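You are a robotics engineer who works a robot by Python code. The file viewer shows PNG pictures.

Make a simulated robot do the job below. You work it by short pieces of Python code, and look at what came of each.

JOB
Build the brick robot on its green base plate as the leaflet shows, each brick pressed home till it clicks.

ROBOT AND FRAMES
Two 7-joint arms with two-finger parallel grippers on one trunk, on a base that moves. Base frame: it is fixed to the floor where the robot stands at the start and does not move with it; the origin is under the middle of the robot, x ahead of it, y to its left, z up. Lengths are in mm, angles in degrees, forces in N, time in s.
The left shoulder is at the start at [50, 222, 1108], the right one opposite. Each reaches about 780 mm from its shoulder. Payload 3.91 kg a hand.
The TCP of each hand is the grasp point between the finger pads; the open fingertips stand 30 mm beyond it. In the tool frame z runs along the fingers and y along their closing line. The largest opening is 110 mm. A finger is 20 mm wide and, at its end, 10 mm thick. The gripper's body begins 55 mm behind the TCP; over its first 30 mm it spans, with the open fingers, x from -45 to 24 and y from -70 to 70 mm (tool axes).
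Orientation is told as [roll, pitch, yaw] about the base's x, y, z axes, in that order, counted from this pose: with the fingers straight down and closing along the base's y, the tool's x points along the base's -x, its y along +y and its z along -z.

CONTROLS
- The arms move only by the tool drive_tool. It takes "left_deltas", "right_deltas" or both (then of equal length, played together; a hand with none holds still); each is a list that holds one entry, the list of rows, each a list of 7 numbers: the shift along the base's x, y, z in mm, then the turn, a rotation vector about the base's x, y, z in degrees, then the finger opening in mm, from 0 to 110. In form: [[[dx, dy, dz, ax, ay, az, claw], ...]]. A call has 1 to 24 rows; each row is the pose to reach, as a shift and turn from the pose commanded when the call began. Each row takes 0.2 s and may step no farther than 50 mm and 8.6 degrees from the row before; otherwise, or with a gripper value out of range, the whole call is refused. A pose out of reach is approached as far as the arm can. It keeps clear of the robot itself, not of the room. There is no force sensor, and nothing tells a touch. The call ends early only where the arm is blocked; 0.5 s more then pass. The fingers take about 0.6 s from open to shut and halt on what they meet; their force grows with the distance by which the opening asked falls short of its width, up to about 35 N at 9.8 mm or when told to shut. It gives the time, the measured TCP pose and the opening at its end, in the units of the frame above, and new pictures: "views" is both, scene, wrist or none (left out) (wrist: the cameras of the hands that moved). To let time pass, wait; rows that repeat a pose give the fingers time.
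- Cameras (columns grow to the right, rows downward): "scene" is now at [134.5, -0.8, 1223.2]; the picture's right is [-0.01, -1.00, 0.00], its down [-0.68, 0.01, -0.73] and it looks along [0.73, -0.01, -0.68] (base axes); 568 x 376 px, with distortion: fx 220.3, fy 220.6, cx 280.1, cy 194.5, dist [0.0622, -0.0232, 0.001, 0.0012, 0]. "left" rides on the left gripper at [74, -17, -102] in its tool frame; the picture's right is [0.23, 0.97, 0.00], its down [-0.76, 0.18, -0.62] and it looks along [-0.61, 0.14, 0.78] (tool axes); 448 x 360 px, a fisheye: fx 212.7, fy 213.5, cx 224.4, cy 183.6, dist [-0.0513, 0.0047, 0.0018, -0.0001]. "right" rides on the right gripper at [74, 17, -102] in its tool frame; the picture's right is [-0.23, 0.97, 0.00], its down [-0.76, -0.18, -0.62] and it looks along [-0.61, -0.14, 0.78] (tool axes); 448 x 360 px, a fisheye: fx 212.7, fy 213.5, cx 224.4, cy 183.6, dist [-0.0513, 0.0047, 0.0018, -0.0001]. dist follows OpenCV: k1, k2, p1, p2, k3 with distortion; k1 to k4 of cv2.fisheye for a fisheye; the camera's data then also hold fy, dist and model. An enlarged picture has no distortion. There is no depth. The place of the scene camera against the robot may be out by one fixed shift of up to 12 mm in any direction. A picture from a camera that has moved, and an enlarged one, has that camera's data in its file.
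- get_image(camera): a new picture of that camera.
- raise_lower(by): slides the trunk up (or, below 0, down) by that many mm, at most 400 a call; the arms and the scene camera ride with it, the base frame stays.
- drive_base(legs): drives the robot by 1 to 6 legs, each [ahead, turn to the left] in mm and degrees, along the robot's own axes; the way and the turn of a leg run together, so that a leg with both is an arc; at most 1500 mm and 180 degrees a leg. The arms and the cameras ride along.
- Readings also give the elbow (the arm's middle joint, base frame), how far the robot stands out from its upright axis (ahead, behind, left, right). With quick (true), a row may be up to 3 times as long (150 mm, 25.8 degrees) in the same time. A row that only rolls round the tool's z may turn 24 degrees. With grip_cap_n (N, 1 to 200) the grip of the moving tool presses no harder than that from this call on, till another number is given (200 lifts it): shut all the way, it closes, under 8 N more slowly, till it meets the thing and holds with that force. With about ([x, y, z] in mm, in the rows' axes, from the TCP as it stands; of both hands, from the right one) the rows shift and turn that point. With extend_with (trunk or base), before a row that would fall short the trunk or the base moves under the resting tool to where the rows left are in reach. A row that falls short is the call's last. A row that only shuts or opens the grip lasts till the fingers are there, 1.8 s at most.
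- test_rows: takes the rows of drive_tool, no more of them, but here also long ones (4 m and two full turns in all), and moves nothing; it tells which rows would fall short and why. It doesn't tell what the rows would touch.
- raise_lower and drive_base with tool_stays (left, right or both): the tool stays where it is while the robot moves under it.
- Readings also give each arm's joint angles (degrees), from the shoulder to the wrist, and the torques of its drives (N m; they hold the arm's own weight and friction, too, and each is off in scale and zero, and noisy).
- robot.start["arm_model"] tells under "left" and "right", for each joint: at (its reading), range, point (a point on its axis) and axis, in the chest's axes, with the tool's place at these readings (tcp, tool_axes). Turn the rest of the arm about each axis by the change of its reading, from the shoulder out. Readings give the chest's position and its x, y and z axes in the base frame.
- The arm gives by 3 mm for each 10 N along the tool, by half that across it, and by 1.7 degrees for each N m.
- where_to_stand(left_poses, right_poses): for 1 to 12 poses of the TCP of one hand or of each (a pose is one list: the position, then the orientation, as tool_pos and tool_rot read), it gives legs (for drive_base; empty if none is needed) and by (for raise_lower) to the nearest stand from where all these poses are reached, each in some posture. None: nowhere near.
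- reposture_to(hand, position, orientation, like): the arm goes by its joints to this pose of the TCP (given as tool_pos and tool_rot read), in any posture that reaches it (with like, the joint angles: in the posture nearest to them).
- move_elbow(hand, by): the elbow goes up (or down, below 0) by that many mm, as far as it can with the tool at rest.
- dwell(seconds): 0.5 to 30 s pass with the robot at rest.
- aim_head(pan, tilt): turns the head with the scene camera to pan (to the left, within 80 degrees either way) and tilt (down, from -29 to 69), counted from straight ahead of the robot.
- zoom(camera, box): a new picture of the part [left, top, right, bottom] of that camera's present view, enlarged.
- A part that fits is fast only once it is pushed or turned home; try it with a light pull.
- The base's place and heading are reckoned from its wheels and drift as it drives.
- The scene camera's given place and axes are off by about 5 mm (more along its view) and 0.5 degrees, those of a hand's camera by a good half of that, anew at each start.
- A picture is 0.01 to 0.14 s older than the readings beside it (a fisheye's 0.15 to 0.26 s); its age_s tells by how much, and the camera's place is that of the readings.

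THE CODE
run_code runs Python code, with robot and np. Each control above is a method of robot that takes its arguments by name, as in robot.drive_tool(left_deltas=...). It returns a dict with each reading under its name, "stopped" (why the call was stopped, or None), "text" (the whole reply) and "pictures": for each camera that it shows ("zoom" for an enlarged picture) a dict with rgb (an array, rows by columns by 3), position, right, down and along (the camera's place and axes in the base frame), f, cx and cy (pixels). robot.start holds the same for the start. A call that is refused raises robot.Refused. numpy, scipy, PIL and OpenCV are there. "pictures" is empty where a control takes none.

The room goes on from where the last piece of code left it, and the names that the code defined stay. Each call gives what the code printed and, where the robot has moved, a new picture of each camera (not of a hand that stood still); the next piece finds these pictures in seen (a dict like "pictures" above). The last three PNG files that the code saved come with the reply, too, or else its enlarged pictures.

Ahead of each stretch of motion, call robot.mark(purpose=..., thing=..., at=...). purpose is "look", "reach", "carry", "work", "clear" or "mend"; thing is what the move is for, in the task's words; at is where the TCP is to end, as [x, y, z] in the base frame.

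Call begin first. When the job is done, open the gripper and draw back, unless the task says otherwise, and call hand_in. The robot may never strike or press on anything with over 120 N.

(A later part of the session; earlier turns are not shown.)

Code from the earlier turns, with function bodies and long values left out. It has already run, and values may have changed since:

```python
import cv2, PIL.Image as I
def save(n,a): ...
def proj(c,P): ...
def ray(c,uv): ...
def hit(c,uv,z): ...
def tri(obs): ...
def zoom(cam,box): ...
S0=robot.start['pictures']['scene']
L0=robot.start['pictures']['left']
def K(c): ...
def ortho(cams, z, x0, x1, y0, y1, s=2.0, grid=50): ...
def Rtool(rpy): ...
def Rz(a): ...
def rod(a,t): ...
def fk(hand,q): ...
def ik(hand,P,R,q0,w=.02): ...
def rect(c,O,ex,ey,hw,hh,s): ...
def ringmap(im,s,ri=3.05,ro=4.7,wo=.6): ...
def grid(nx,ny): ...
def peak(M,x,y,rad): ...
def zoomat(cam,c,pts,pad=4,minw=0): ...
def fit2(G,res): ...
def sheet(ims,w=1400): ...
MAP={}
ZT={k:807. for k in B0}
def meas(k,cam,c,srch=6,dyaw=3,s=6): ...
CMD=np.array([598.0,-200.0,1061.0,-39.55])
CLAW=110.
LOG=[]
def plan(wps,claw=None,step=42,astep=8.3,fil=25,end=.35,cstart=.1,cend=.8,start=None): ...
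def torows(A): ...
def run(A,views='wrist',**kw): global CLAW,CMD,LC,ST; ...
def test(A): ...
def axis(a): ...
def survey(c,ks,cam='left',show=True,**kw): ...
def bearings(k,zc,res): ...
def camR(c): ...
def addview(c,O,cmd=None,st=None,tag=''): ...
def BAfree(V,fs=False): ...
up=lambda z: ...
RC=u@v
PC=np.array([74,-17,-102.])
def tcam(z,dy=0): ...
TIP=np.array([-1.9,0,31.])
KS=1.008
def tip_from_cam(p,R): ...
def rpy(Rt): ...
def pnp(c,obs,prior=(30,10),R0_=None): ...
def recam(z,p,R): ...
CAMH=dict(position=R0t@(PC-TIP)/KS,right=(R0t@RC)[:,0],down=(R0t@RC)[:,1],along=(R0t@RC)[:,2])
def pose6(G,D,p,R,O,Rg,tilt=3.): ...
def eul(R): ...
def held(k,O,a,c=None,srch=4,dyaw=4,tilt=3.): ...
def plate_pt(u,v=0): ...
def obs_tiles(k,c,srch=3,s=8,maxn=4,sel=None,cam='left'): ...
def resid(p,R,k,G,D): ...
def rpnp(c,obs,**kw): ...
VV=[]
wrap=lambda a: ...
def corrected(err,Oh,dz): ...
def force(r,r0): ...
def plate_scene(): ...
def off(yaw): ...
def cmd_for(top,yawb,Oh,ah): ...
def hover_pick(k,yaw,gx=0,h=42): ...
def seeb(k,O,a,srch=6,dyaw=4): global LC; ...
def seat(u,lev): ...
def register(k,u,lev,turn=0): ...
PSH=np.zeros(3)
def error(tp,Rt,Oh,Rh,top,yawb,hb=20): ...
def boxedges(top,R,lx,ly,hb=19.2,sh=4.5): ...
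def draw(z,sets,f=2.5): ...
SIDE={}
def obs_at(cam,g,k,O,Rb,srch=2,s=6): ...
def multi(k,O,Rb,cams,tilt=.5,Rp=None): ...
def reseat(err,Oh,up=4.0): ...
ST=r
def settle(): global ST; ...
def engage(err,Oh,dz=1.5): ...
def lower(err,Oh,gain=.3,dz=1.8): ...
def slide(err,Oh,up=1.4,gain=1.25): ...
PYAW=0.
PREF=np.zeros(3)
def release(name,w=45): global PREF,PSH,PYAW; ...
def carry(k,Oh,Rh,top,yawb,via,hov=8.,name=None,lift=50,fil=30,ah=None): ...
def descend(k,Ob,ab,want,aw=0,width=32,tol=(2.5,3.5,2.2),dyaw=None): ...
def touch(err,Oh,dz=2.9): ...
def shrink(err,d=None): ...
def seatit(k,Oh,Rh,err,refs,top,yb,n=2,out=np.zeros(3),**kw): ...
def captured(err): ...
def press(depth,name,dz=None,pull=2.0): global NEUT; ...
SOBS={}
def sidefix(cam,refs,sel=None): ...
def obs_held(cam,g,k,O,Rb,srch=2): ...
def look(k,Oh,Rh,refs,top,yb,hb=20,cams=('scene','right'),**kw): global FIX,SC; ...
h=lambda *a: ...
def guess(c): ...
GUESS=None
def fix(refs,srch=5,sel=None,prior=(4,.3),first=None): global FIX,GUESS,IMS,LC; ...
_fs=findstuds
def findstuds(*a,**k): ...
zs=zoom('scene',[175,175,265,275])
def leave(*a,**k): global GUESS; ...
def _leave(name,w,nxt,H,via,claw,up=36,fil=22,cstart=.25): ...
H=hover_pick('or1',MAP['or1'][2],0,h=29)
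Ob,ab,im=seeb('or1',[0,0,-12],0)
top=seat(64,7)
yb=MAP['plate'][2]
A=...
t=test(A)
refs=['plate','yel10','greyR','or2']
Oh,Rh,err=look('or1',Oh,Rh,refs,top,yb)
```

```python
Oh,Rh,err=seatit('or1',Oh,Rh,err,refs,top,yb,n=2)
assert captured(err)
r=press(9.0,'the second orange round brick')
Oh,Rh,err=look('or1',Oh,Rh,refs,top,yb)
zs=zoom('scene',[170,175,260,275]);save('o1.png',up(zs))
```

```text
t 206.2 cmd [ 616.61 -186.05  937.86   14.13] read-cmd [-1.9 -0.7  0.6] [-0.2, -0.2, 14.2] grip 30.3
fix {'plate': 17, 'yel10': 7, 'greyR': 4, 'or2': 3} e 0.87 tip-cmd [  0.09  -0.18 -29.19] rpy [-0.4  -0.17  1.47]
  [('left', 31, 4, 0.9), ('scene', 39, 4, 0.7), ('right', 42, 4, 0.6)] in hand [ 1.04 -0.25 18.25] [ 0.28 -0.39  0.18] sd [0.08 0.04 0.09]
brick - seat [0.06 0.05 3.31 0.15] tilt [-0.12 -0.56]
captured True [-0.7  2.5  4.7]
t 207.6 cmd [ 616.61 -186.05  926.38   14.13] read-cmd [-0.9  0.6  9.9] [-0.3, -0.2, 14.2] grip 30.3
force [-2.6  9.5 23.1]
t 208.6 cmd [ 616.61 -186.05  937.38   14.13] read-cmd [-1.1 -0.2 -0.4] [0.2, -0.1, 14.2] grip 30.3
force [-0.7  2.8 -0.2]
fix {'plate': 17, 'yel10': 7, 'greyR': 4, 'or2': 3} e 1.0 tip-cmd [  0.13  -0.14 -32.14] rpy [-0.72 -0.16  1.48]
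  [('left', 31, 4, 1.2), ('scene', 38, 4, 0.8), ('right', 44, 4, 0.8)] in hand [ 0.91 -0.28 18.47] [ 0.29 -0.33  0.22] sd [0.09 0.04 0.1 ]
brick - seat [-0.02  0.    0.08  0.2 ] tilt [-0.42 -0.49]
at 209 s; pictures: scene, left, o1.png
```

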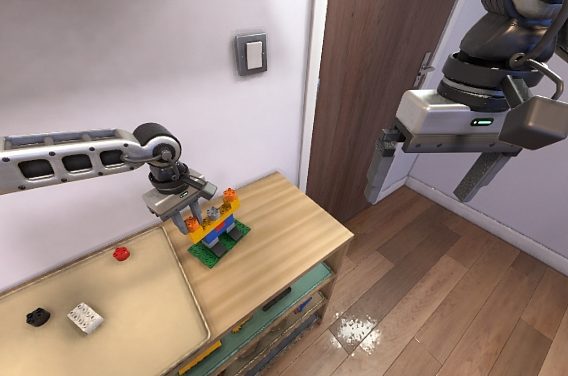

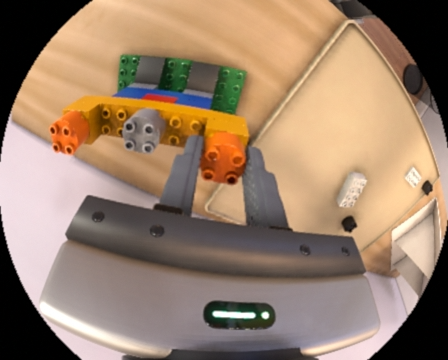

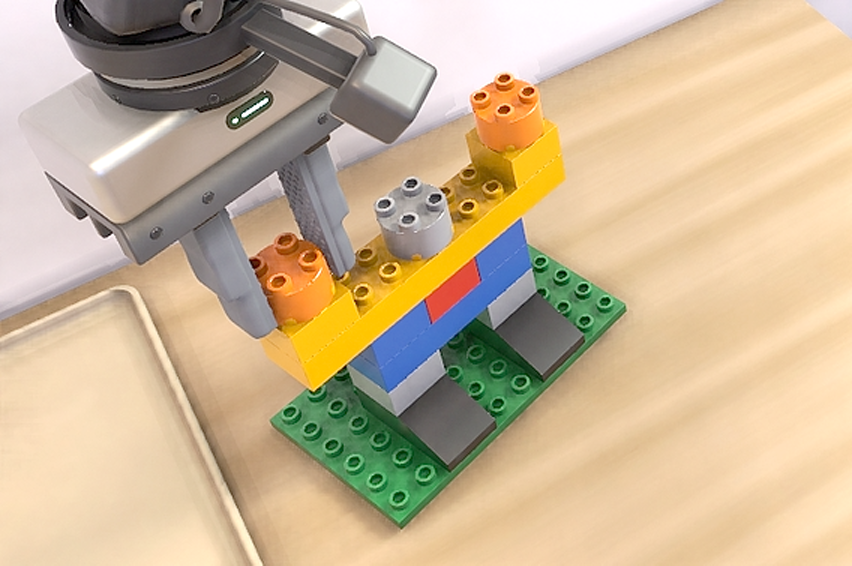

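```python
register('or1',64,7)
H=hover_pick('white',MAP['white'][2],0,h=29)
leave('second orange round brick',44,'white 2x4 brick',H,[np.array([622,-105,962,16]),H+[-2,-20,32,0]],45,up=34,fil=24)
Ob,ab,im=seeb('white',[0,0,-12],0)
Oh,Rh,im=descend('white',Ob,ab,[0,-.2,17]);save('o2.png',im)
top=seat(0,7);yb=MAP['plate'][2]+90
A=carry('white',Oh,Rh,top,yb,lambda T:[np.array([630,-95,984,74]),T+[0,3,42,0]],name='white 2x4 brick onto the grey round brick',lift=55,fil=20);print(A.round(0))
t=test(A);assert 'every row' in t['text']
run(A);rfree=settle();refs=['plate','or2','or1']
Oh,Rh,err=look('white',Oh,Rh,refs,top,yb)
```

```text
PSH [0.4 0.3 0. ] 1.5
t 209.8 cmd [ 616.61 -186.05  935.58   14.13] read-cmd [-1.3  0.4  0.2] [0.0, -0.2, 14.2] grip 44.5
10 rows
every row is in reach
t 212.3 cmd [633.03  76.11 848.45  21.23] read-cmd [-0.5 -0.6  0.4] [-0.2, 0.1, 20.9] grip 44.5
held white 8 [ -0.77   1.07 -11.76] [ 0.28 -0.33  0.16] e 0.4 sd [0.1  0.03 0.2  0.2  0.17 0.04]
t 213.6 cmd [631.84  77.02 819.46  21.14] read-cmd [-0.5  0.2  0.5] [-0.1, 0.1, 20.9] grip 44.5
held white 8 [-0.31 -1.01 17.56] [ 0.36 -0.35  0.18] e 0.49 sd [0.09 0.02 0.15 0.16 0.13 0.04]
t 214.7 cmd [631.84  77.02 819.46  21.14] read-cmd [-0.6  0.2  0.7] [-0.2, 0.1, 20.9] grip 30.7
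held white 8 [-0.28 -0.22 17.67] [ 0.44 -0.42  0.13] e 0.52 sd [0.09 0.03 0.15 0.15 0.12 0.04]
15 rows
[[ 632.   77.  840.   22.   20.]
 [ 632.   69.  878.   27.   20.]
 [ 631.   41.  897.   35.   20.]
 [ 631.   13.  915.   43.   20.]
 [ 631.  -16.  934.   51.   20.]
 [ 631.  -44.  952.   59.   20.]
 [ 630.  -72.  970.   67.   20.]
 [ 630. -104.  983.   76.   20.]
 [ 630. -143.  984.   84.   20.]
 [ 631. -184.  985.   92.   20.]
 [ 631. -224.  985.  100.   20.]
 [ 631. -246.  969.  104.   20.]
 [ 631. -247.  953.  104.   20.]
 [ 631. -247.  946.  104.   20.]
 [ 631. -247.  943.  104.   20.]]
every row is in reach
t 218.5 cmd [ 631.14 -247.17  943.46  104.03] read-cmd [-0.8 -1.  -0.6] [0.0, -0.1, 103.6] grip 30.7
fix {'plate': 20, 'or2': 4, 'or1': 2} e 0.67 tip-cmd [  2.23  -1.43 -30.32] rpy [-0.15 -0.04  1.07]
  [('left', 26, 8, 1.0), ('scene', 32, 5, 8.7), ('right', 37, 4, 1.2)] in hand [-0.28 -0.17 17.66] [ 0.57 -0.16  0.2 ] sd [0.03 0.04 0.06]
brick - seat [-1.65 -1.08  7.19 -0.34] tilt [ 0.43 -0.19]
at 219 s; pictures: scene, left, o2.png, o1.png
```

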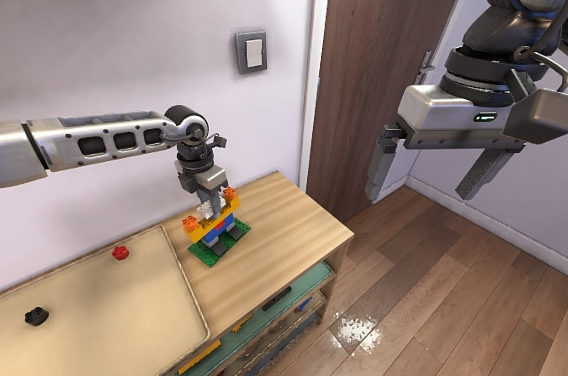

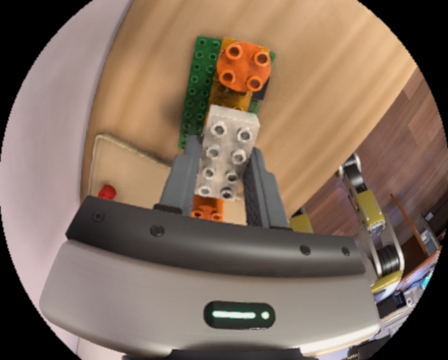

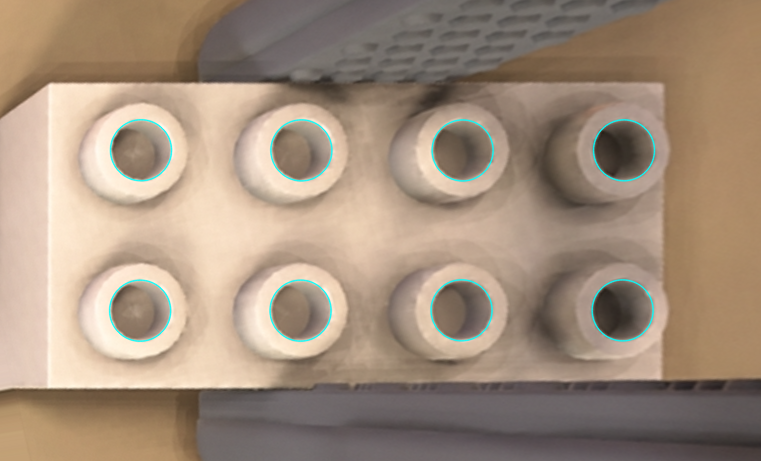

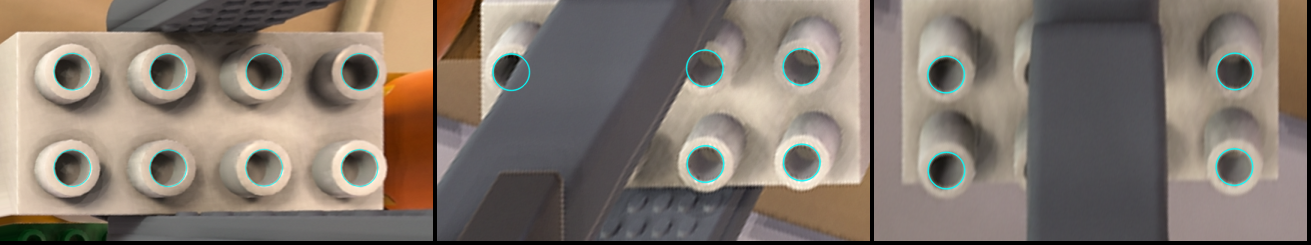

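```python
refs=['plate','yel10','or2','or1']
Oh,Rh,err=look('white',Oh,Rh,refs,top,yb);print(SC)
for cam in ('scene','right'):
    p,R=SIDE[cam];print(cam,p.round(1),{k:resid(p,R,k,*v).round(2).tolist() for k,v in SOBS[cam].items() if k!='plate'})
```

```text
fix {'plate': 19, 'yel10': 3, 'or2': 4, 'or1': 2} e 0.89 tip-cmd [  2.25  -1.41 -30.31] rpy [-0.14 -0.04  1.06]
  [('left', 28, 8, 1.0), ('scene', 36, 5, 10.4), ('right', 44, 4, 1.3)] in hand [-0.31 -0.18 17.7 ] [ 0.55 -0.16  0.2 ] sd [0.03 0.04 0.07]
brick - seat [-1.61 -1.08  7.27 -0.34] tilt [ 0.42 -0.18]
[('left', [3.18, 3.13, 2.66, 2.9, 2.75, 2.68, 3.24, 3.3]), ('scene', [1.92, 3.92, 1.78, 3.86, 3.25]), ('right', [3.18, 3.03, 3.14, 2.98])]
scene [ 222.3 -139.3 1321.2] {'yel10': [0.06, 0.15, 0.14, 0.15], 'or2': [0.08, 0.06, 0.07, 0.04], 'or1': [0.04, 0.12, 0.02, 0.12]}
right [ 232.2 -359.2 1247.1] {'yel10': [0.03, 0.04, 0.19, 0.17, 0.1, 0.2], 'or2': [0.16, 0.11, 0.15, 0.11], 'or1': [0.01, 0.1, 0.07, 0.11]}
at 219 s; pictures: o1.png
```

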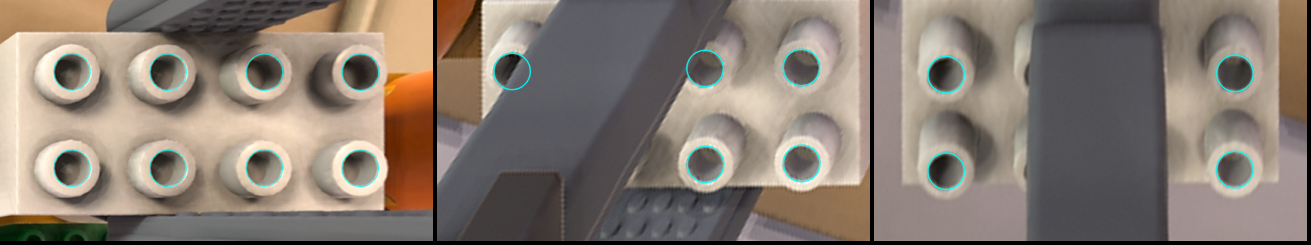

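```python
settle();Oh,Rh,err=look('white',Oh,Rh,refs,top,yb)
```

```text
fix {'plate': 19, 'yel10': 3, 'or2': 4, 'or1': 2} e 0.92 tip-cmd [  1.55  -0.79 -30.37] rpy [-0.15 -0.02  1.56]
  [('left', 28, 8, 0.8), ('scene', 36, 5, 0.6), ('right', 43, 4, 0.5)] in hand [-0.35 -0.18 17.75] [ 0.6  -0.11  0.19] sd [0.03 0.03 0.04]
brick - seat [-2.31 -0.51  7.21  0.14] tilt [ 0.45 -0.12]
at 220 s; pictures: scene, o1.png
```

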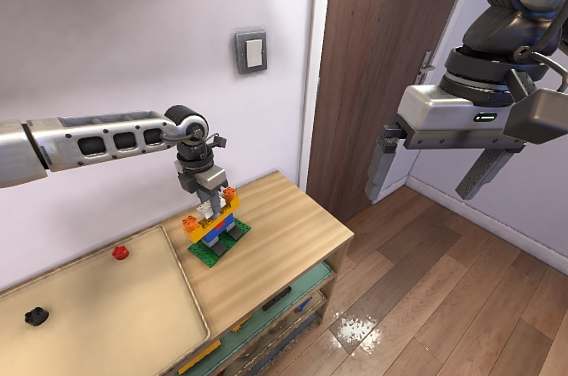

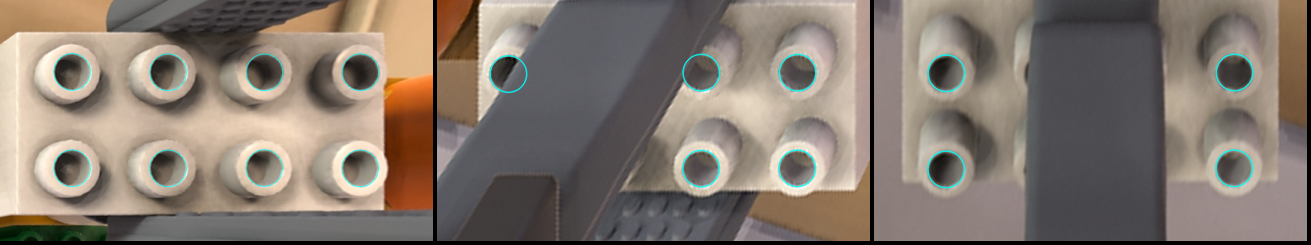

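```python
Oh,Rh,err=seatit('white',Oh,Rh,err,refs,top,yb,n=2)
assert captured(err)
r=press(9.0,'the white 2x4 brick')
Oh,Rh,err=look('white',Oh,Rh,refs,top,yb)
zs=zoom('scene',[170,175,260,275]);save('o1.png',up(zs))
```

```text
t 220.5 cmd [ 632.59 -246.85  939.09  103.93] read-cmd [-1.4  0.2 -0.2] [0.0, 0.0, 104.2] grip 30.7
fix {'plate': 19, 'or2': 4, 'or1': 2} e 0.81 tip-cmd [  2.38  -0.72 -29.92] rpy [-0.16  0.01  1.61]
  [('left', 25, 8, 0.7), ('scene', 37, 4, 0.8), ('right', 42, 4, 0.9)] in hand [-0.31 -0.17 17.69] [ 0.62 -0.17  0.18] sd [0.03 0.03 0.04]
brick - seat [-0.06 -0.1   3.37  0.09] tilt [ 0.46 -0.14]
captured True [0.8 1.1 2.6]
t 221.9 cmd [ 632.59 -246.85  926.94  103.93] read-cmd [-1.   0.6  8.7] [-0.4, 0.3, 104.2] grip 30.7
force [ 2.4  3.6 20.3]
t 222.7 cmd [ 632.59 -246.85  937.94  103.93] read-cmd [-1.6  2.1 -1.4] [0.1, -0.1, 104.1] grip 30.7
force [ 0.2  1.2 -2.3]
fix {'plate': 19, 'yel10': 2, 'or2': 4} e 0.86 tip-cmd [  2.34  -0.74 -32.06] rpy [-0.33 -0.    1.65]
  [('left', 25, 8, 0.7), ('scene', 36, 4, 0.7), ('right', 44, 4, 1.0)] in hand [-0.36 -0.17 17.77] [ 0.59 -0.12  0.17] sd [0.03 0.03 0.04]
brick - seat [-0.09 -0.16 -0.    0.11] tilt [ 0.25 -0.12]
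at 223 s; pictures: scene, left, o1.png
```

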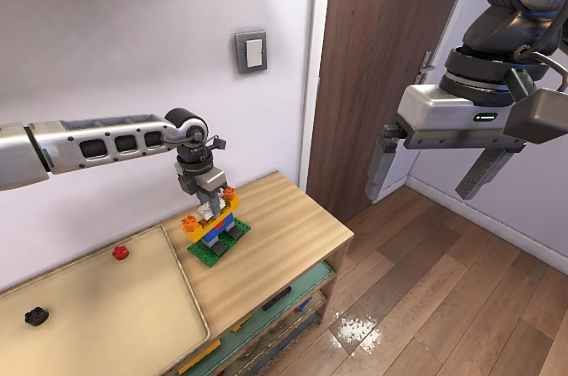

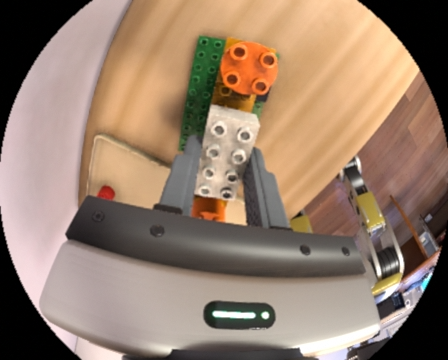

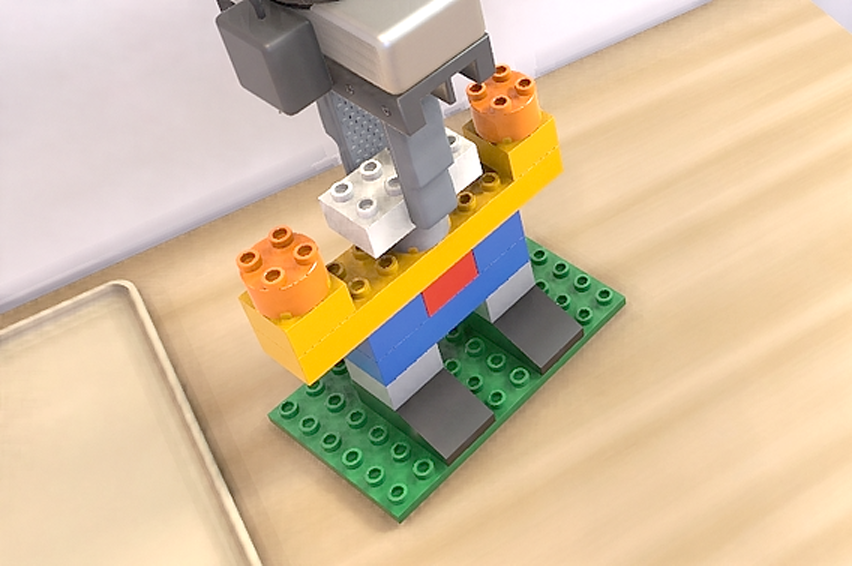

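```python
register('white',0,7,90)
H=hover_pick('blk2',MAP['blk2'][2]+90,1.5,h=29)
leave('white 2x4 brick',44,'first black round brick',H,[np.array([652,-110,972,100]),H+[-5,-26,32,0]],45,up=36,fil=24)
Ob,ab,im=seeb('blk2',[-1.5,0,-12],0)
Oh,Rh,im=descend('blk2',Ob,ab,[-2,-.2,17],dyaw=0);save('o2.png',im)
top=seat(-16,8);yb=MAP['plate'][2]+90
A=carry('blk2',Oh,Rh,top,yb,lambda T:[np.array([655,-105,985,101]),T+[1,7,27,0]],name='first black round brick onto the white brick',lift=50,fil=24);print(A.round(0))
t=test(A);assert 'every row' in t['text']
run(A);rfree=settle();refs=['plate','yel10','white','or2','or1']
Oh,Rh,err=look('blk2',Oh,Rh,refs,top,yb)
```

```text
PSH [0.1 0.3 0. ] 1.66
t 224.0 cmd [ 632.59 -246.85  936.14  103.93] read-cmd [-1.2 -0.2  0.1] [0.0, 0.1, 103.8] grip 43.7
13 rows
every row is in reach
t 227.0 cmd [696.94 155.73 848.45  94.53] read-cmd [-2.1  0.9  0.6] [0.2, 0.1, 94.6] grip 43.7
held blk2 4 [ -2.63   0.01 -11.53] [ 0.1   0.23 -0.1 ] e 0.5 sd [0.19 0.05 0.38 0.3  0.32 0.15]
t 228.6 cmd [696.77 155.07 819.69  94.53] read-cmd [-0.8 -0.6  0.4] [0.1, 0.1, 94.6] grip 43.7
held blk2 4 [-1.57 -0.94 16.94] [ 0.24 -0.03 -0.04] e 0.35 sd [0.14 0.04 0.22 0.23 0.21 0.11]
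t 229.6 cmd [696.77 155.07 819.69  94.53] read-cmd [-0.9 -0.5  0.6] [0.1, 0.1, 94.6] grip 30.4
held blk2 4 [-1.43 -0.14 16.66] [ 0.32 -0.22 -0.03] e 0.41 sd [0.14 0.04 0.22 0.24 0.22 0.11]
16 rows
[[ 697.  155.  839.   95.   20.]
 [ 695.  142.  874.   95.   20.]
 [ 689.  107.  891.   96.   20.]
 [ 683.   71.  907.   97.   20.]
 [ 678.   36.  923.   98.   20.]
 [ 672.    0.  938.   99.   20.]
 [ 666.  -35.  954.   99.   20.]
 [ 660.  -71.  970.  100.   20.]
 [ 655. -108.  983.  101.   20.]
 [ 650. -146.  987.  102.   20.]
 [ 645. -185.  988.  103.   20.]
 [ 641. -224.  990.  103.   20.]
 [ 637. -253.  987.  104.   20.]
 [ 636. -261.  974.  104.   20.]
 [ 636. -261.  967.  104.   20.]
 [ 636. -261.  964.  104.   20.]]
every row is in reach
t 233.6 cmd [ 636.12 -261.18  963.67  104.02] read-cmd [-3.   0.8  1.3] [-0.2, 0.0, 103.6] grip 30.4
fix {'plate': 22, 'yel10': 2, 'or2': 4, 'or1': 2} e 0.75 tip-cmd [  0.9   -0.04 -30.  ] rpy [-0.45  0.09  1.37]
  [('left', 30, 4, 0.3), ('scene', 40, 1, 1.0), ('right', 46, 0, None)] in hand [-1.49 -0.1  16.72] [ 0.19 -0.2  -0.06] sd [0.04 0.05 0.08]
brick - seat [-1.92  0.56  7.6  -0.31] tilt [-0.26 -0.11]
at 234 s; pictures: scene, left, o2.png, o1.png
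```

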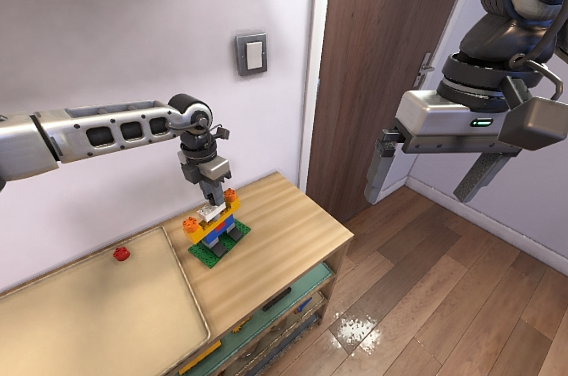

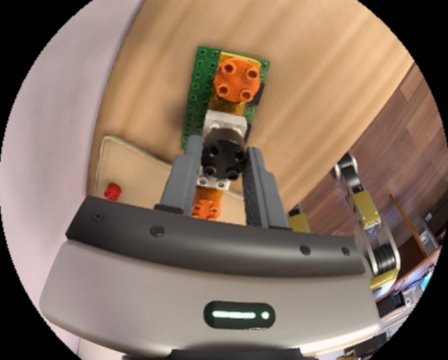

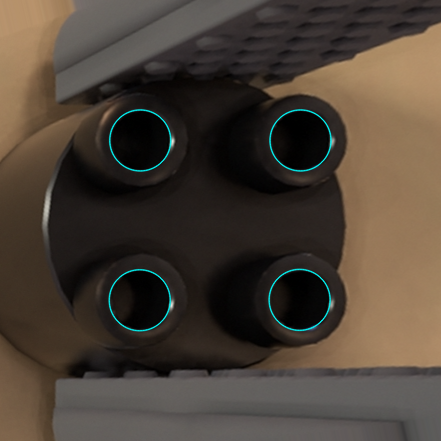

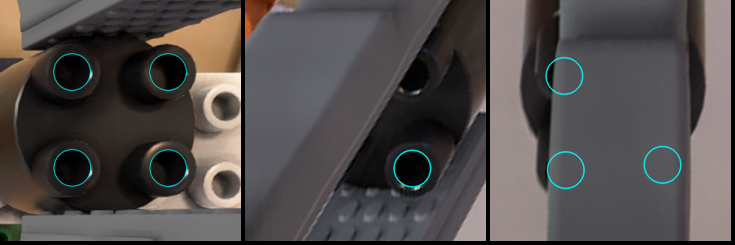

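```python
Oh,Rh,err=seatit('blk2',Oh,Rh,err,refs,top,yb,n=2)
assert captured(err)
r=press(9.0,'the first black round brick')
Oh,Rh,err=look('blk2',Oh,Rh,refs,top,yb)
zs=zoom('scene',[170,175,260,275]);save('o1.png',up(zs))
```

```text
t 235.1 cmd [ 637.31 -261.53  958.91  104.24] read-cmd [-1.4 -1.3 -0.2] [-0.1, -0.1, 104.0] grip 30.4
fix {'plate': 21, 'white': 2, 'or2': 4, 'or1': 2} e 0.87 tip-cmd [  1.72  -0.54 -29.47] rpy [-0.3  -0.13  1.52]
  [('left', 29, 4, 0.4), ('scene', 39, 1, 1.0), ('right', 45, 0, None)] in hand [-1.37 -0.07 16.53] [ 0.23 -0.28 -0.05] sd [0.04 0.05 0.08]
brick - seat [ 0.01 -0.14  3.15  0.07] tilt [-0.07 -0.41]
captured True [-0.2 -0.6  1. ]
t 236.5 cmd [ 637.31 -261.53  947.31  104.24] read-cmd [-2.7 -0.9  8.9] [-0.1, 0.1, 104.1] grip 30.4
force [-2.   3.7 19.3]
t 237.4 cmd [ 637.31 -261.53  958.31  104.24] read-cmd [-0.6 -0.1 -1.3] [-0.1, -0.1, 104.0] grip 30.4
force [-0.5  0.4 -3.8]
fix {'plate': 20, 'yel10': 1, 'or2': 4, 'or1': 2} e 0.7 tip-cmd [  1.78  -0.65 -32.51] rpy [-0.22 -0.13  1.52]
  [('left', 27, 4, 0.5), ('scene', 35, 1, 1.0), ('right', 46, 0, None)] in hand [-1.47 -0.09 16.67] [ 0.2  -0.35 -0.05] sd [0.04 0.05 0.08]
brick - seat [ 0.11 -0.31 -0.36  0.07] tilt [-0.01 -0.48]
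at 238 s; pictures: scene, left, o1.png
```

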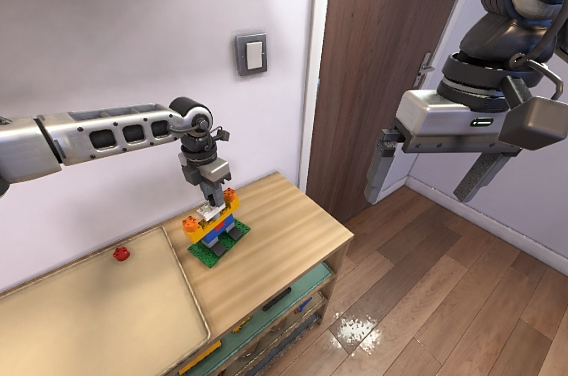

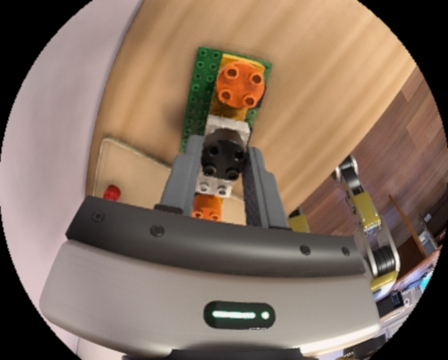

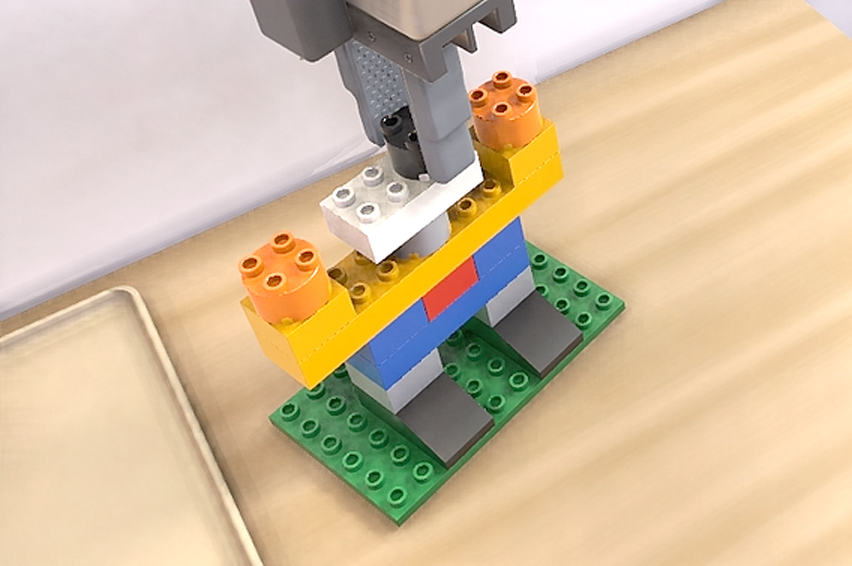

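```python
register('blk2',-16,8)
print(tri([(S0,(90.5,96.5)),(L0,(341,129))]),tri([(S0,(92.5,228)),(L0,(341,129))]))
print(hit(dict(S0,position=S0['position']+[0,0,-8]),[[92.5,228],[154,183]],779.5))
for pxl in ((341,129),(361,197),(394,199),(386,292)): print(pxl,tri([(S0,(90.5,96.5)),(L0,pxl)]))
H=hover_pick('blk1',MAP['blk1'][2]+90,-1.5,h=29)
for q0_ in ([70,110,-110,110,-100,55,-60],[85,110,-97,104,-91,80,-60]):
  for p_ in (H,H-[0,0,29,0]):
    q,e=ik('left',Rz(39.5)@(p_[:3]-[113.5,-40.4,1215]),Rz(39.5)@Rtool([0,0,p_[3]]),np.array(q0_,float));pts=fk('left',q)[2];print(q.round(0),[(Rz(-39.5)@pts[i]+[113.5,-40.4,1215]).round(0).tolist() for i in (3,4,5)])
```

```text
(array([ 406.43836631,  206.09000877, 1125.32672417]), [8.688795870114532, 8.688795870114708]) (array([489.99627611, 449.02117224, 788.25426904]), [3.5091699249323067, 3.5091699249324044])
[[490.51099794 454.26911576 779.5       ]
 [661.30975777 377.78165763 779.5       ]]
(341, 129) (array([ 406.43836631,  206.09000877, 1125.32672417]), [8.688795870114532, 8.688795870114708])
(361, 197) (array([ 431.56919445,  231.91159881, 1116.94023164]), [4.160612188739187, 4.160612188739471])
(394, 199) (array([ 423.39005646,  230.86096541, 1123.73257984]), [2.253684231369052, 2.2536842313688563])
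(386, 292) (array([ 437.54217289,  235.04274018, 1134.45158048]), [16.483734362540297, 16.483734362540446])
[  68.  125. -122.  115. -101.   39.  -73.] [[340.0, 390.0, 1264.0], [398.0, 378.0, 1190.0], [504.0, 314.0, 1038.0]]
[  69.  119. -128.  111. -104.   34.  -70.] [[364.0, 387.0, 1252.0], [414.0, 376.0, 1172.0], [504.0, 314.0, 1009.0]]
[  83.  131. -126.  115. -106.   50.  -77.] [[300.0, 397.0, 1226.0], [369.0, 383.0, 1163.0], [504.0, 314.0, 1038.0]]
[  85.  127. -133.  111. -108.   46.  -75.] [[318.0, 396.0, 1215.0], [381.0, 383.0, 1146.0], [504.0, 314.0, 1009.0]]
at 238 s; pictures: none, as the robot has not moved
```

```python
leave('first black round brick',44,'second black round brick',H,[np.array([608,-110,988,97]),H+[8,-34,32,1]],42,up=34,fil=24)
print(ST['left_joint angles'],ST['left_elbow'])
Ob,ab,im=seeb('blk1',[1.5,0,-12],0)
zc=dict(zoom('left',[150,90,320,220]),**CAMH)
save('o1.png',sheet([im,ortho([zc],Ob[2]-13.2,-30,60,-50,50,6,10)]))
```

```text
PSH [0.7 0.2 0. ] 1.53
t 238.5 cmd [ 637.31 -261.53  956.51  104.24] read-cmd [-0.6 -0.5 -1. ] [-0.1, 0.0, 104.0] grip 44.3
18 rows
every row is in reach
t 242.5 cmd [503.67 314.4  848.45  75.53] read-cmd [-1.4  2.1  0.9] [-0.1, 0.1, 75.5] grip 42.8
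[73.8, 128.2, -123.8, 115.2, -102.3, 43.7, -75.8] [320.1, 392.3, 1250.3]
held blk1 4 [  0.7   -0.83 -12.03] [ 0.24 -0.08 -0.04] e 0.23 sd [0.14 0.03 0.27 0.28 0.26 0.11]
at 243 s; pictures: scene, left, o1.png
```

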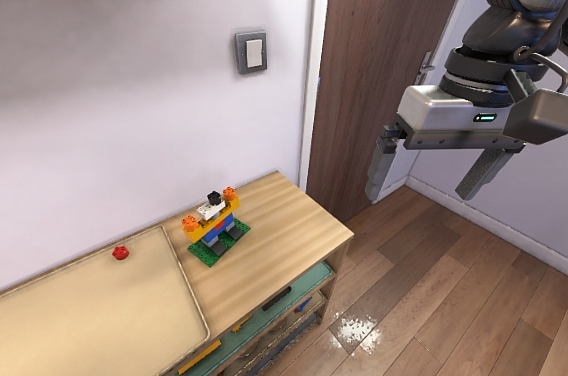

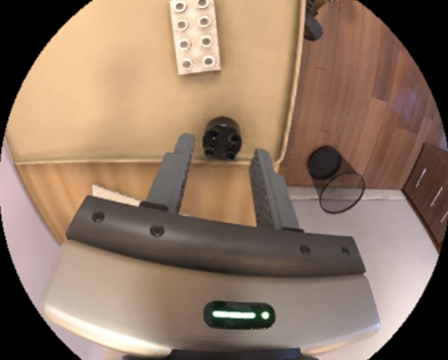

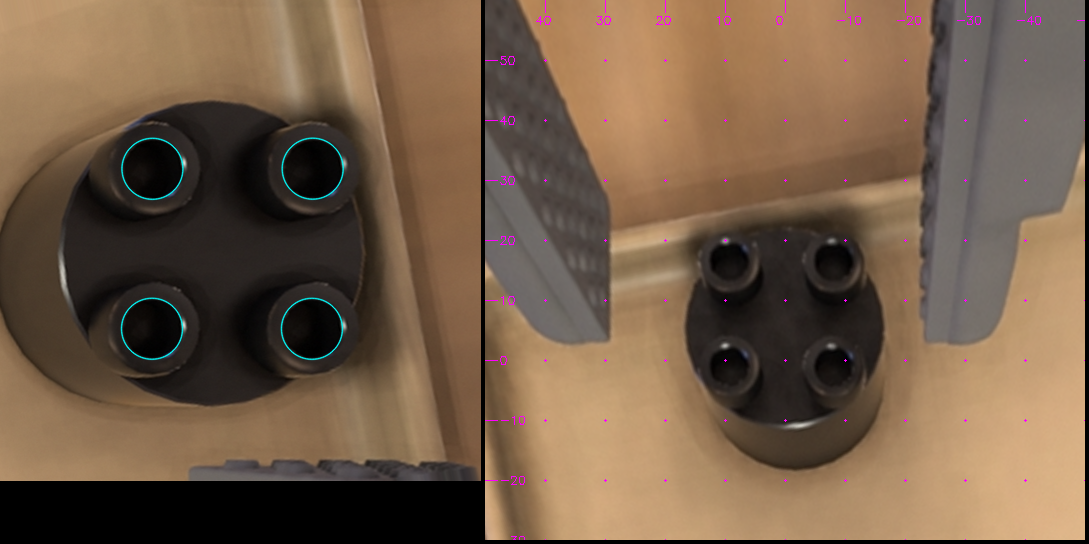

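```python
Oh,Rh,im=descend('blk1',Ob,ab,[2.2,-.2,16.8],dyaw=0)
def audit(ks,base=('plate','yel10','or1','or2')):
    gs_=[(cam,sidefix(cam,list(base))) for cam in ('scene','right')]
    for k in ks:
        O=np.array([MAP[k][0],MAP[k][1],ZT[k]]);O2,R2,ims=multi(k,O,Rz(MAP[k][2]),gs_,tilt=1.);print(k,(O2-O).round(2),wrap(eul(R2)-[0,0,MAP[k][2]]).round(2))
audit(['white','blk2','or1','or2'])
top=seat(16,8);yb=MAP['plate'][2]+90;out=np.r_[4*axis(yb),0]
A=carry('blk1',Oh,Rh,top+out,yb,lambda T:[np.array([598,-100,985,96]),T+[-3,10,29,-.5]],name='second black round brick onto the white brick',lift=46,fil=24);print(A[-8:].round(0))
t=test(A);assert 'every row' in t['text']
run(A);rfree=settle();refs=['plate','yel10','blk2','or2','or1']
Oh,Rh,err=look('blk1',Oh,Rh,refs,top,yb);print(err[:3]-out)
```

```text
t 244.0 cmd [503.91 312.78 819.39  75.53] read-cmd [-1.   0.7  0.6] [-0.1, 0.1, 75.5] grip 42.8
held blk1 4 [ 2.53  0.58 17.4 ] [ 0.26 -0.34 -0.09] e 0.33 sd [0.13 0.03 0.2  0.22 0.22 0.1 ]
t 245.0 cmd [503.91 312.78 819.39  75.53] read-cmd [-1.3  0.9  0.8] [-0.1, 0.1, 75.5] grip 30.2
held blk1 4 [ 2.51 -0.1  17.26] [ 0.18 -0.38 -0.05] e 0.58 sd [0.21 0.04 0.31 0.24 0.27 0.14]
multi [('scene', [0.7, 0.5, 1.1, 1.0]), ('right', [0.9, 1.0, 0.8, 0.5])]
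white [ 0.29 -0.31 -0.23] [-0.02 -0.53  0.17]
multi [('scene', [0.7, 0.6, 0.3, 0.8]), ('right', [0.7, 0.8, 0.6, 0.8])]
blk2 [ 0.18 -0.42 -0.31] [0.23 0.25 0.05]
multi [('scene', [0.5, 0.7, 0.4, 0.6]), ('right', [0.8, 0.5, 0.6, 0.5])]
or1 [-0.02 -0.02 -0.07] [-0.37 -0.1   0.14]
multi [('scene', [0.4, 0.1, 0.2, 0.2]), ('right', [0.1, 0.1, 0.2, 0.2])]
or2 [0.04 0.06 0.1 ] [-0.27  0.02 -0.  ]
19 rows
[[ 593.  -78.  979.   95.   20.]
 [ 602. -117.  986.   97.   20.]
 [ 611. -155.  988.  100.   20.]
 [ 620. -194.  991.  102.   20.]
 [ 627. -222.  986.  104.   20.]
 [ 629. -230.  973.  104.   20.]
 [ 629. -230.  966.  104.   20.]
 [ 629. -230.  963.  104.   20.]]
every row is in reach
t 249.8 cmd [ 629.3  -230.05  963.08  104.17] read-cmd [-1.4 -1.5 -2.8] [0.0, 0.0, 103.8] grip 30.3
fix {'plate': 20, 'yel10': 2, 'or2': 4, 'or1': 2} e 0.76 tip-cmd [  0.14  -2.23 -31.82] rpy [-0.16 -0.08  1.52]
  [('left', 28, 4, 0.3), ('scene', 36, 2, 1.0), ('right', 43, 0, None)] in hand [ 2.57 -0.13 16.87] [ 0.34 -0.26 -0.09] sd [0.04 0.05 0.07]
brick - seat [-2.01  2.62  5.29 -0.05] tilt [ 0.17 -0.33]
[-0.93464275 -1.22754857  5.29392898]
at 250 s; pictures: scene, left, o1.png
```

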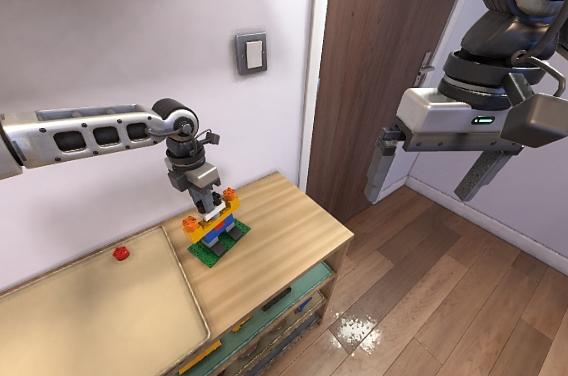

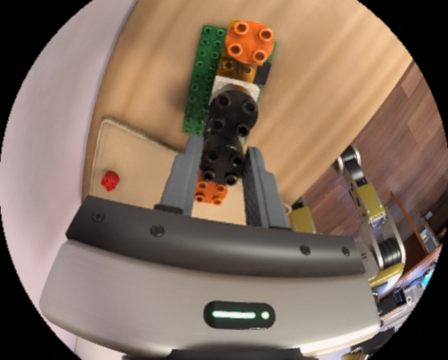

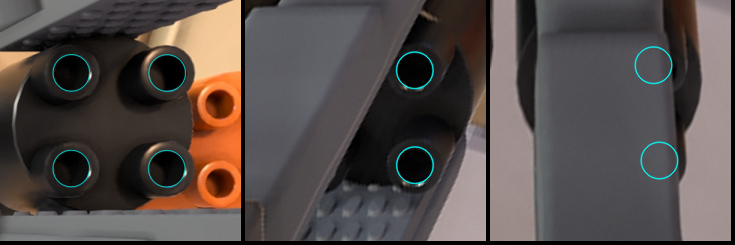

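```python
dl=np.array([.2,-.35,0]);MAP['blk2'][:2]+=dl[:2];ZT['blk2']-=.3;MAP['white'][:2]+=dl[:2]*.8;ZT['white']-=.1
top=seat(16,8)+dl*.8;err[:2]-=dl[:2]*.8;err[2]+=.8
Oh,Rh,err=seatit('blk1',Oh,Rh,err,refs,top,yb,n=2,out=out)
assert captured(err)
r=press(9.0,'the second black round brick')
Oh,Rh,err=look('blk1',Oh,Rh,refs,top,yb)
zs=zoom('scene',[170,175,260,275]);save('o1.png',up(zs))
```

```text
t 251.3 cmd [ 630.97 -232.95  959.83  104.2 ] read-cmd [-1.5  0.8 -0. ] [0.0, 0.0, 103.8] grip 30.3
fix {'plate': 20, 'yel10': 2, 'or2': 4, 'or1': 4} e 0.88 tip-cmd [  0.48  -1.88 -30.52] rpy [-0.21 -0.07  1.51]
  [('left', 30, 4, 0.3), ('scene', 36, 2, 0.7), ('right', 42, 0, None)] in hand [ 2.56 -0.13 16.9 ] [ 0.31 -0.27 -0.11] sd [0.03 0.04 0.06]
brick - seat [-0.15  0.36  3.42 -0.03] tilt [ 0.09 -0.34]
captured True [0.9 2.8 0.7]
t 252.7 cmd [ 630.97 -232.95  947.42  104.2 ] read-cmd [-1.1 -0.3  8.4] [-0.2, 0.0, 103.8] grip 30.3
force [-1.1  8.7 21. ]
t 253.6 cmd [ 630.97 -232.95  958.42  104.2 ] read-cmd [-1.2  0.4 -0.6] [0.0, -0.1, 104.0] grip 30.3
force [ 0.8 -0.6 -4.7]
fix {'plate': 19, 'or2': 4, 'or1': 4} e 0.62 tip-cmd [  0.51  -1.92 -32.73] rpy [-0.26  0.04  1.49]
  [('left', 27, 4, 0.2), ('scene', 36, 2, 0.9), ('right', 43, 0, None)] in hand [ 2.59 -0.13 16.87] [ 0.3  -0.26 -0.12] sd [0.03 0.04 0.06]
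brick - seat [-0.11  0.33 -0.26 -0.06] tilt [ 0.04 -0.22]
at 254 s; pictures: scene, left, o1.png
```

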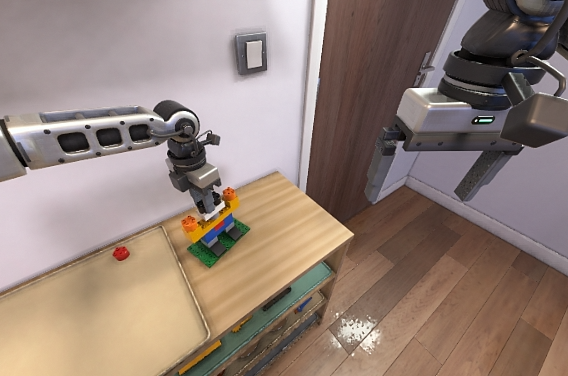

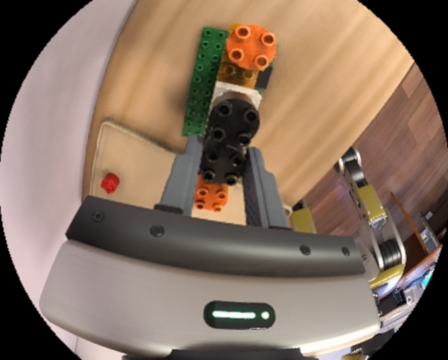

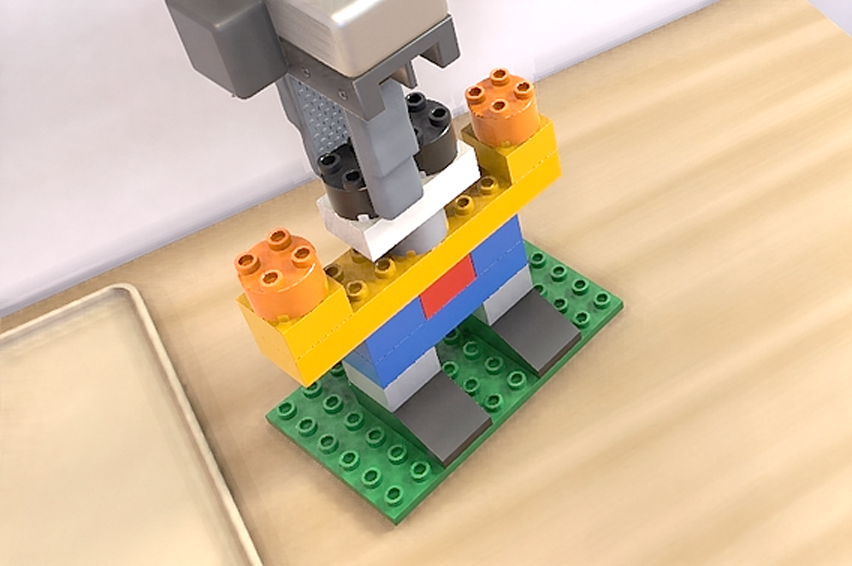

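```python
register('blk1',16,8);register('blk2',-16,8);register('white',0,7,90)
H=hover_pick('wplate',MAP['wplate'][2],0,h=27)
leave('second black round brick',44,'white 2x4 plate',H,[np.array([600,-110,985,101]),H+[6,-28,34,0]],45,up=34,fil=24)
Ob,ab,im=seeb('wplate',[0,0,-10],0)
want=np.array([0,-.2,10.2]);dyaw=ab-.1;yaw=CMD[3]+dyaw
T=np.r_[CMD[:3]+(Rz(CMD[3])@Ob-Rz(yaw)@want)*KS,yaw];dz=CMD[2]-T[2]
run(plan([T+[0,0,dz*.6,0],T],step=14,fil=5,end=.2));settle();print(ST['left_joint torques'])
O2,a2,im=seeb('wplate',want,0,srch=4);save('o1.png',im)
```

```text
PSH [1.9 1.4 0. ] 1.5
t 255.1 cmd [ 630.97 -232.95  956.62  104.2 ] read-cmd [-0.1 -1.2 -0. ] [0.0, -0.1, 104.0] grip 44.3
15 rows
every row is in reach
t 258.6 cmd [521.43 228.47 833.73  93.5 ] read-cmd [-2.2 -0.9 -2.6] [0.1, 0.1, 93.7] grip 44.3
held wplate 8 [ 0.19 -0.96 -8.66] [ 0.03 -0.18 -0.36] e 0.25 sd [0.09 0.02 0.18 0.17 0.15 0.04]
t 260.3 cmd [522.18 228.71 814.72  93.04] read-cmd [-1.9  0.1  0.7] [0.0, 0.1, 93.3] grip 44.1
[-0.46, 5.73, 2.94, 0.77, -0.1, 0.0, -0.06]
held wplate 8 [-0.46  0.2   8.69] [ 0.07 -0.31  0.11] e 0.54 sd [0.1  0.03 0.18 0.16 0.15 0.04]
at 261 s; pictures: scene, left, o1.png
```

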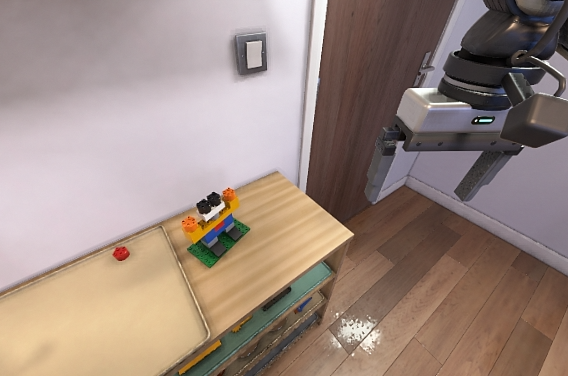

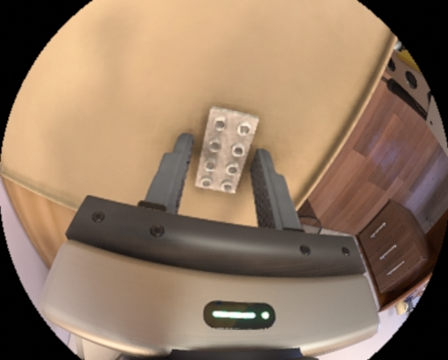

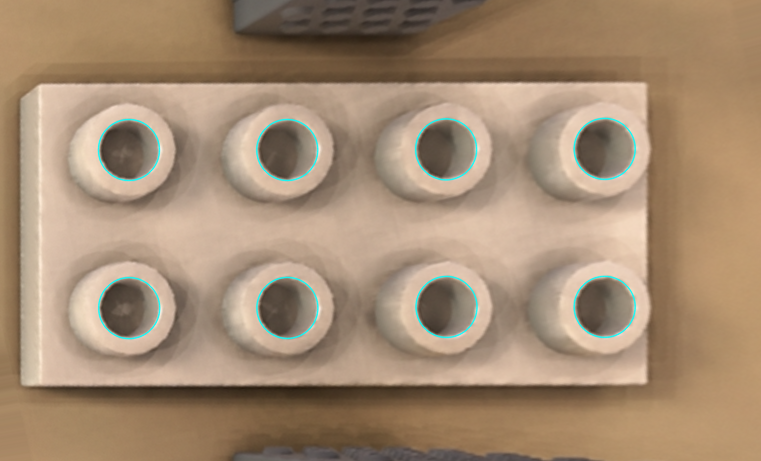

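```python
print(force(LOG[-1][1],LOG[-2][1]))
T=CMD-[0,0,1.5,0];run([np.r_[T,CLAW],np.r_[T,20]]);settle();print(force(ST,LOG[-3][1]))
Oh,Rh,im=held('wplate',[O2[0],-.2,10],0,robot.get_image(camera='left')['pictures']['left'],tilt=.6)
a=zoom('left',[175,95,280,200]);save('o1.png',up(a))
```

```text
[-1.1 -2.4 -2.4]
t 261.4 cmd [522.18 228.71 813.22  93.04] read-cmd [-1.9 -0.1  2.2] [-0.1, 0.0, 93.3] grip 30.5
[-1.8 -1.8  5.7]
held wplate 8 [-0.48 -0.11  9.04] [ 0.31 -0.2   0.15] e 0.42 sd [0.09 0.03 0.16 0.16 0.14 0.04]
at 262 s; pictures: scene, left, o1.png
```

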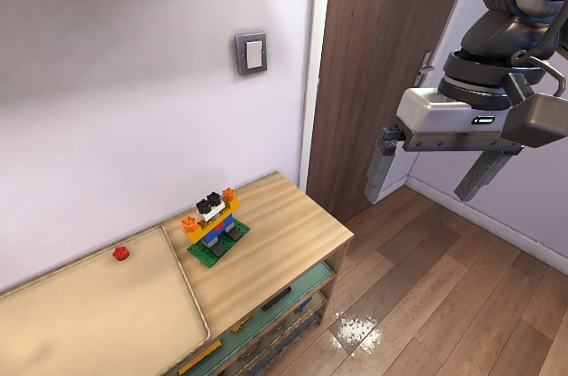

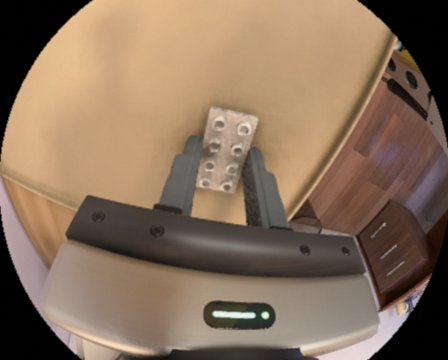

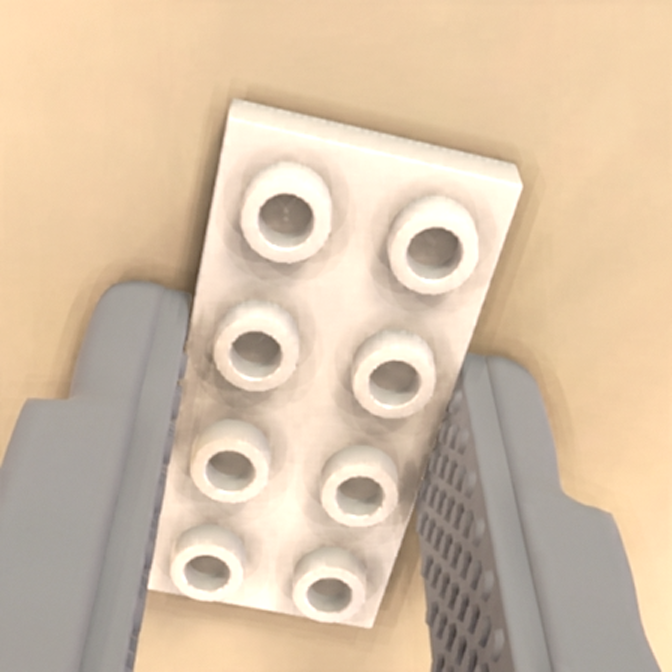

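```python
top=seat(0,8)+[0,0,6.4];yb=MAP['plate'][2]+90
A=carry('wplate',Oh,Rh,top,yb,lambda T:[np.array([596,-80,992,101]),T+[-3,8,26,0]],name='white 2x4 plate onto the black round bricks',lift=45,fil=24);print(A.round(0))
t=test(A);assert 'every row' in t['text']
run(A);rfree=settle();refs=['plate','yel10','or2','or1']
Oh,Rh,err=look('wplate',Oh,Rh,refs,top,yb,hb=7)
```

```text
17 rows
[[ 522.  229.  834.   93.   20.]
 [ 527.  209.  867.   94.   20.]
 [ 536.  172.  883.   95.   20.]
 [ 544.  136.  899.   96.   20.]
 [ 553.   99.  915.   97.   20.]
 [ 562.   62.  930.   98.   20.]
 [ 571.   25.  946.   98.   20.]
 [ 580.  -12.  962.   99.   20.]
 [ 588.  -49.  978.  100.   20.]
 [ 597.  -86.  991.  101.   20.]
 [ 606. -126.  995.  102.   20.]
 [ 615. -166.  998.  103.   20.]
 [ 624. -206. 1001.  103.   20.]
 [ 631. -236. 1000.  104.   20.]
 [ 634. -245.  988.  104.   20.]
 [ 634. -245.  981.  104.   20.]
 [ 634. -245.  978.  104.   20.]]
every row is in reach
t 265.6 cmd [ 633.99 -245.47  977.69  104.01] read-cmd [-0.6 -1.4 -1.3] [-0.1, 0.1, 103.8] grip 30.5
fix {'plate': 21, 'yel10': 1, 'or2': 4, 'or1': 4} e 0.83 tip-cmd [  1.31  -3.22 -30.5 ] rpy [-0.32  0.08  1.48]
  [('left', 30, 8, 0.6), ('scene', 36, 4, 0.9), ('right', 43, 4, 1.1)] in hand [-0.44 -0.1   8.94] [ 0.41 -0.14  0.13] sd [0.03 0.03 0.04]
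brick - seat [ 0.35 -1.36  6.9   0.  ] tilt [ 0.07 -0.06]
at 266 s; pictures: scene, left, o1.png
```

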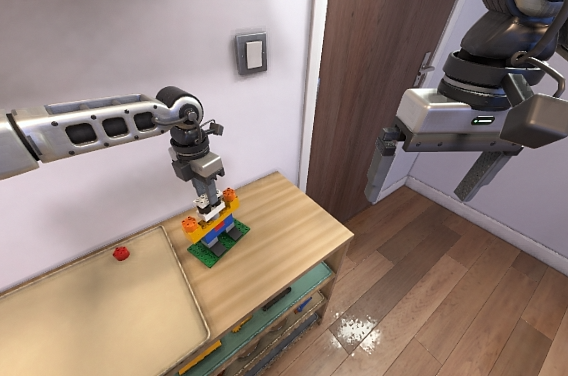

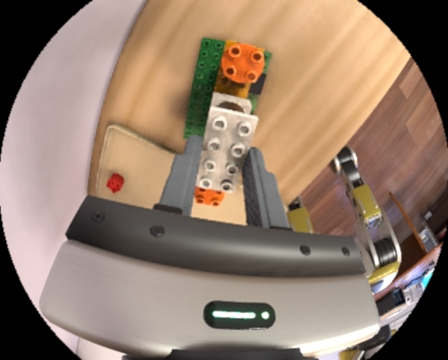

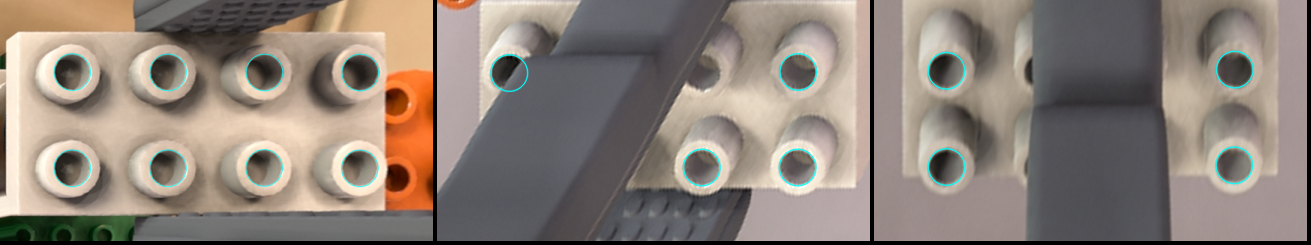

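```python
Oh,Rh,err=seatit('wplate',Oh,Rh,err,refs,top,yb,n=2,hb=7)
```

```text
t 266.9 cmd [ 633.77 -244.62  973.64  104.01] read-cmd [-0.6 -1.4  0.8] [-0.1, 0.1, 103.8] grip 30.5
fix {'plate': 21, 'yel10': 2, 'or2': 4, 'or1': 4} e 0.59 tip-cmd [  1.19  -2.64 -29.68] rpy [-0.3   0.07  1.53]
  [('left', 31, 8, 0.7), ('scene', 36, 4, 0.8), ('right', 44, 4, 1.0)] in hand [-0.46 -0.1   8.96] [ 0.41 -0.08  0.15] sd [0.03 0.03 0.04]
brick - seat [0.05 0.07 3.68 0.04] tilt [ 0.1  -0.01]
captured True [ 0.4 -0.9  1.9]
at 267 s; pictures: scene, left, o1.png
```

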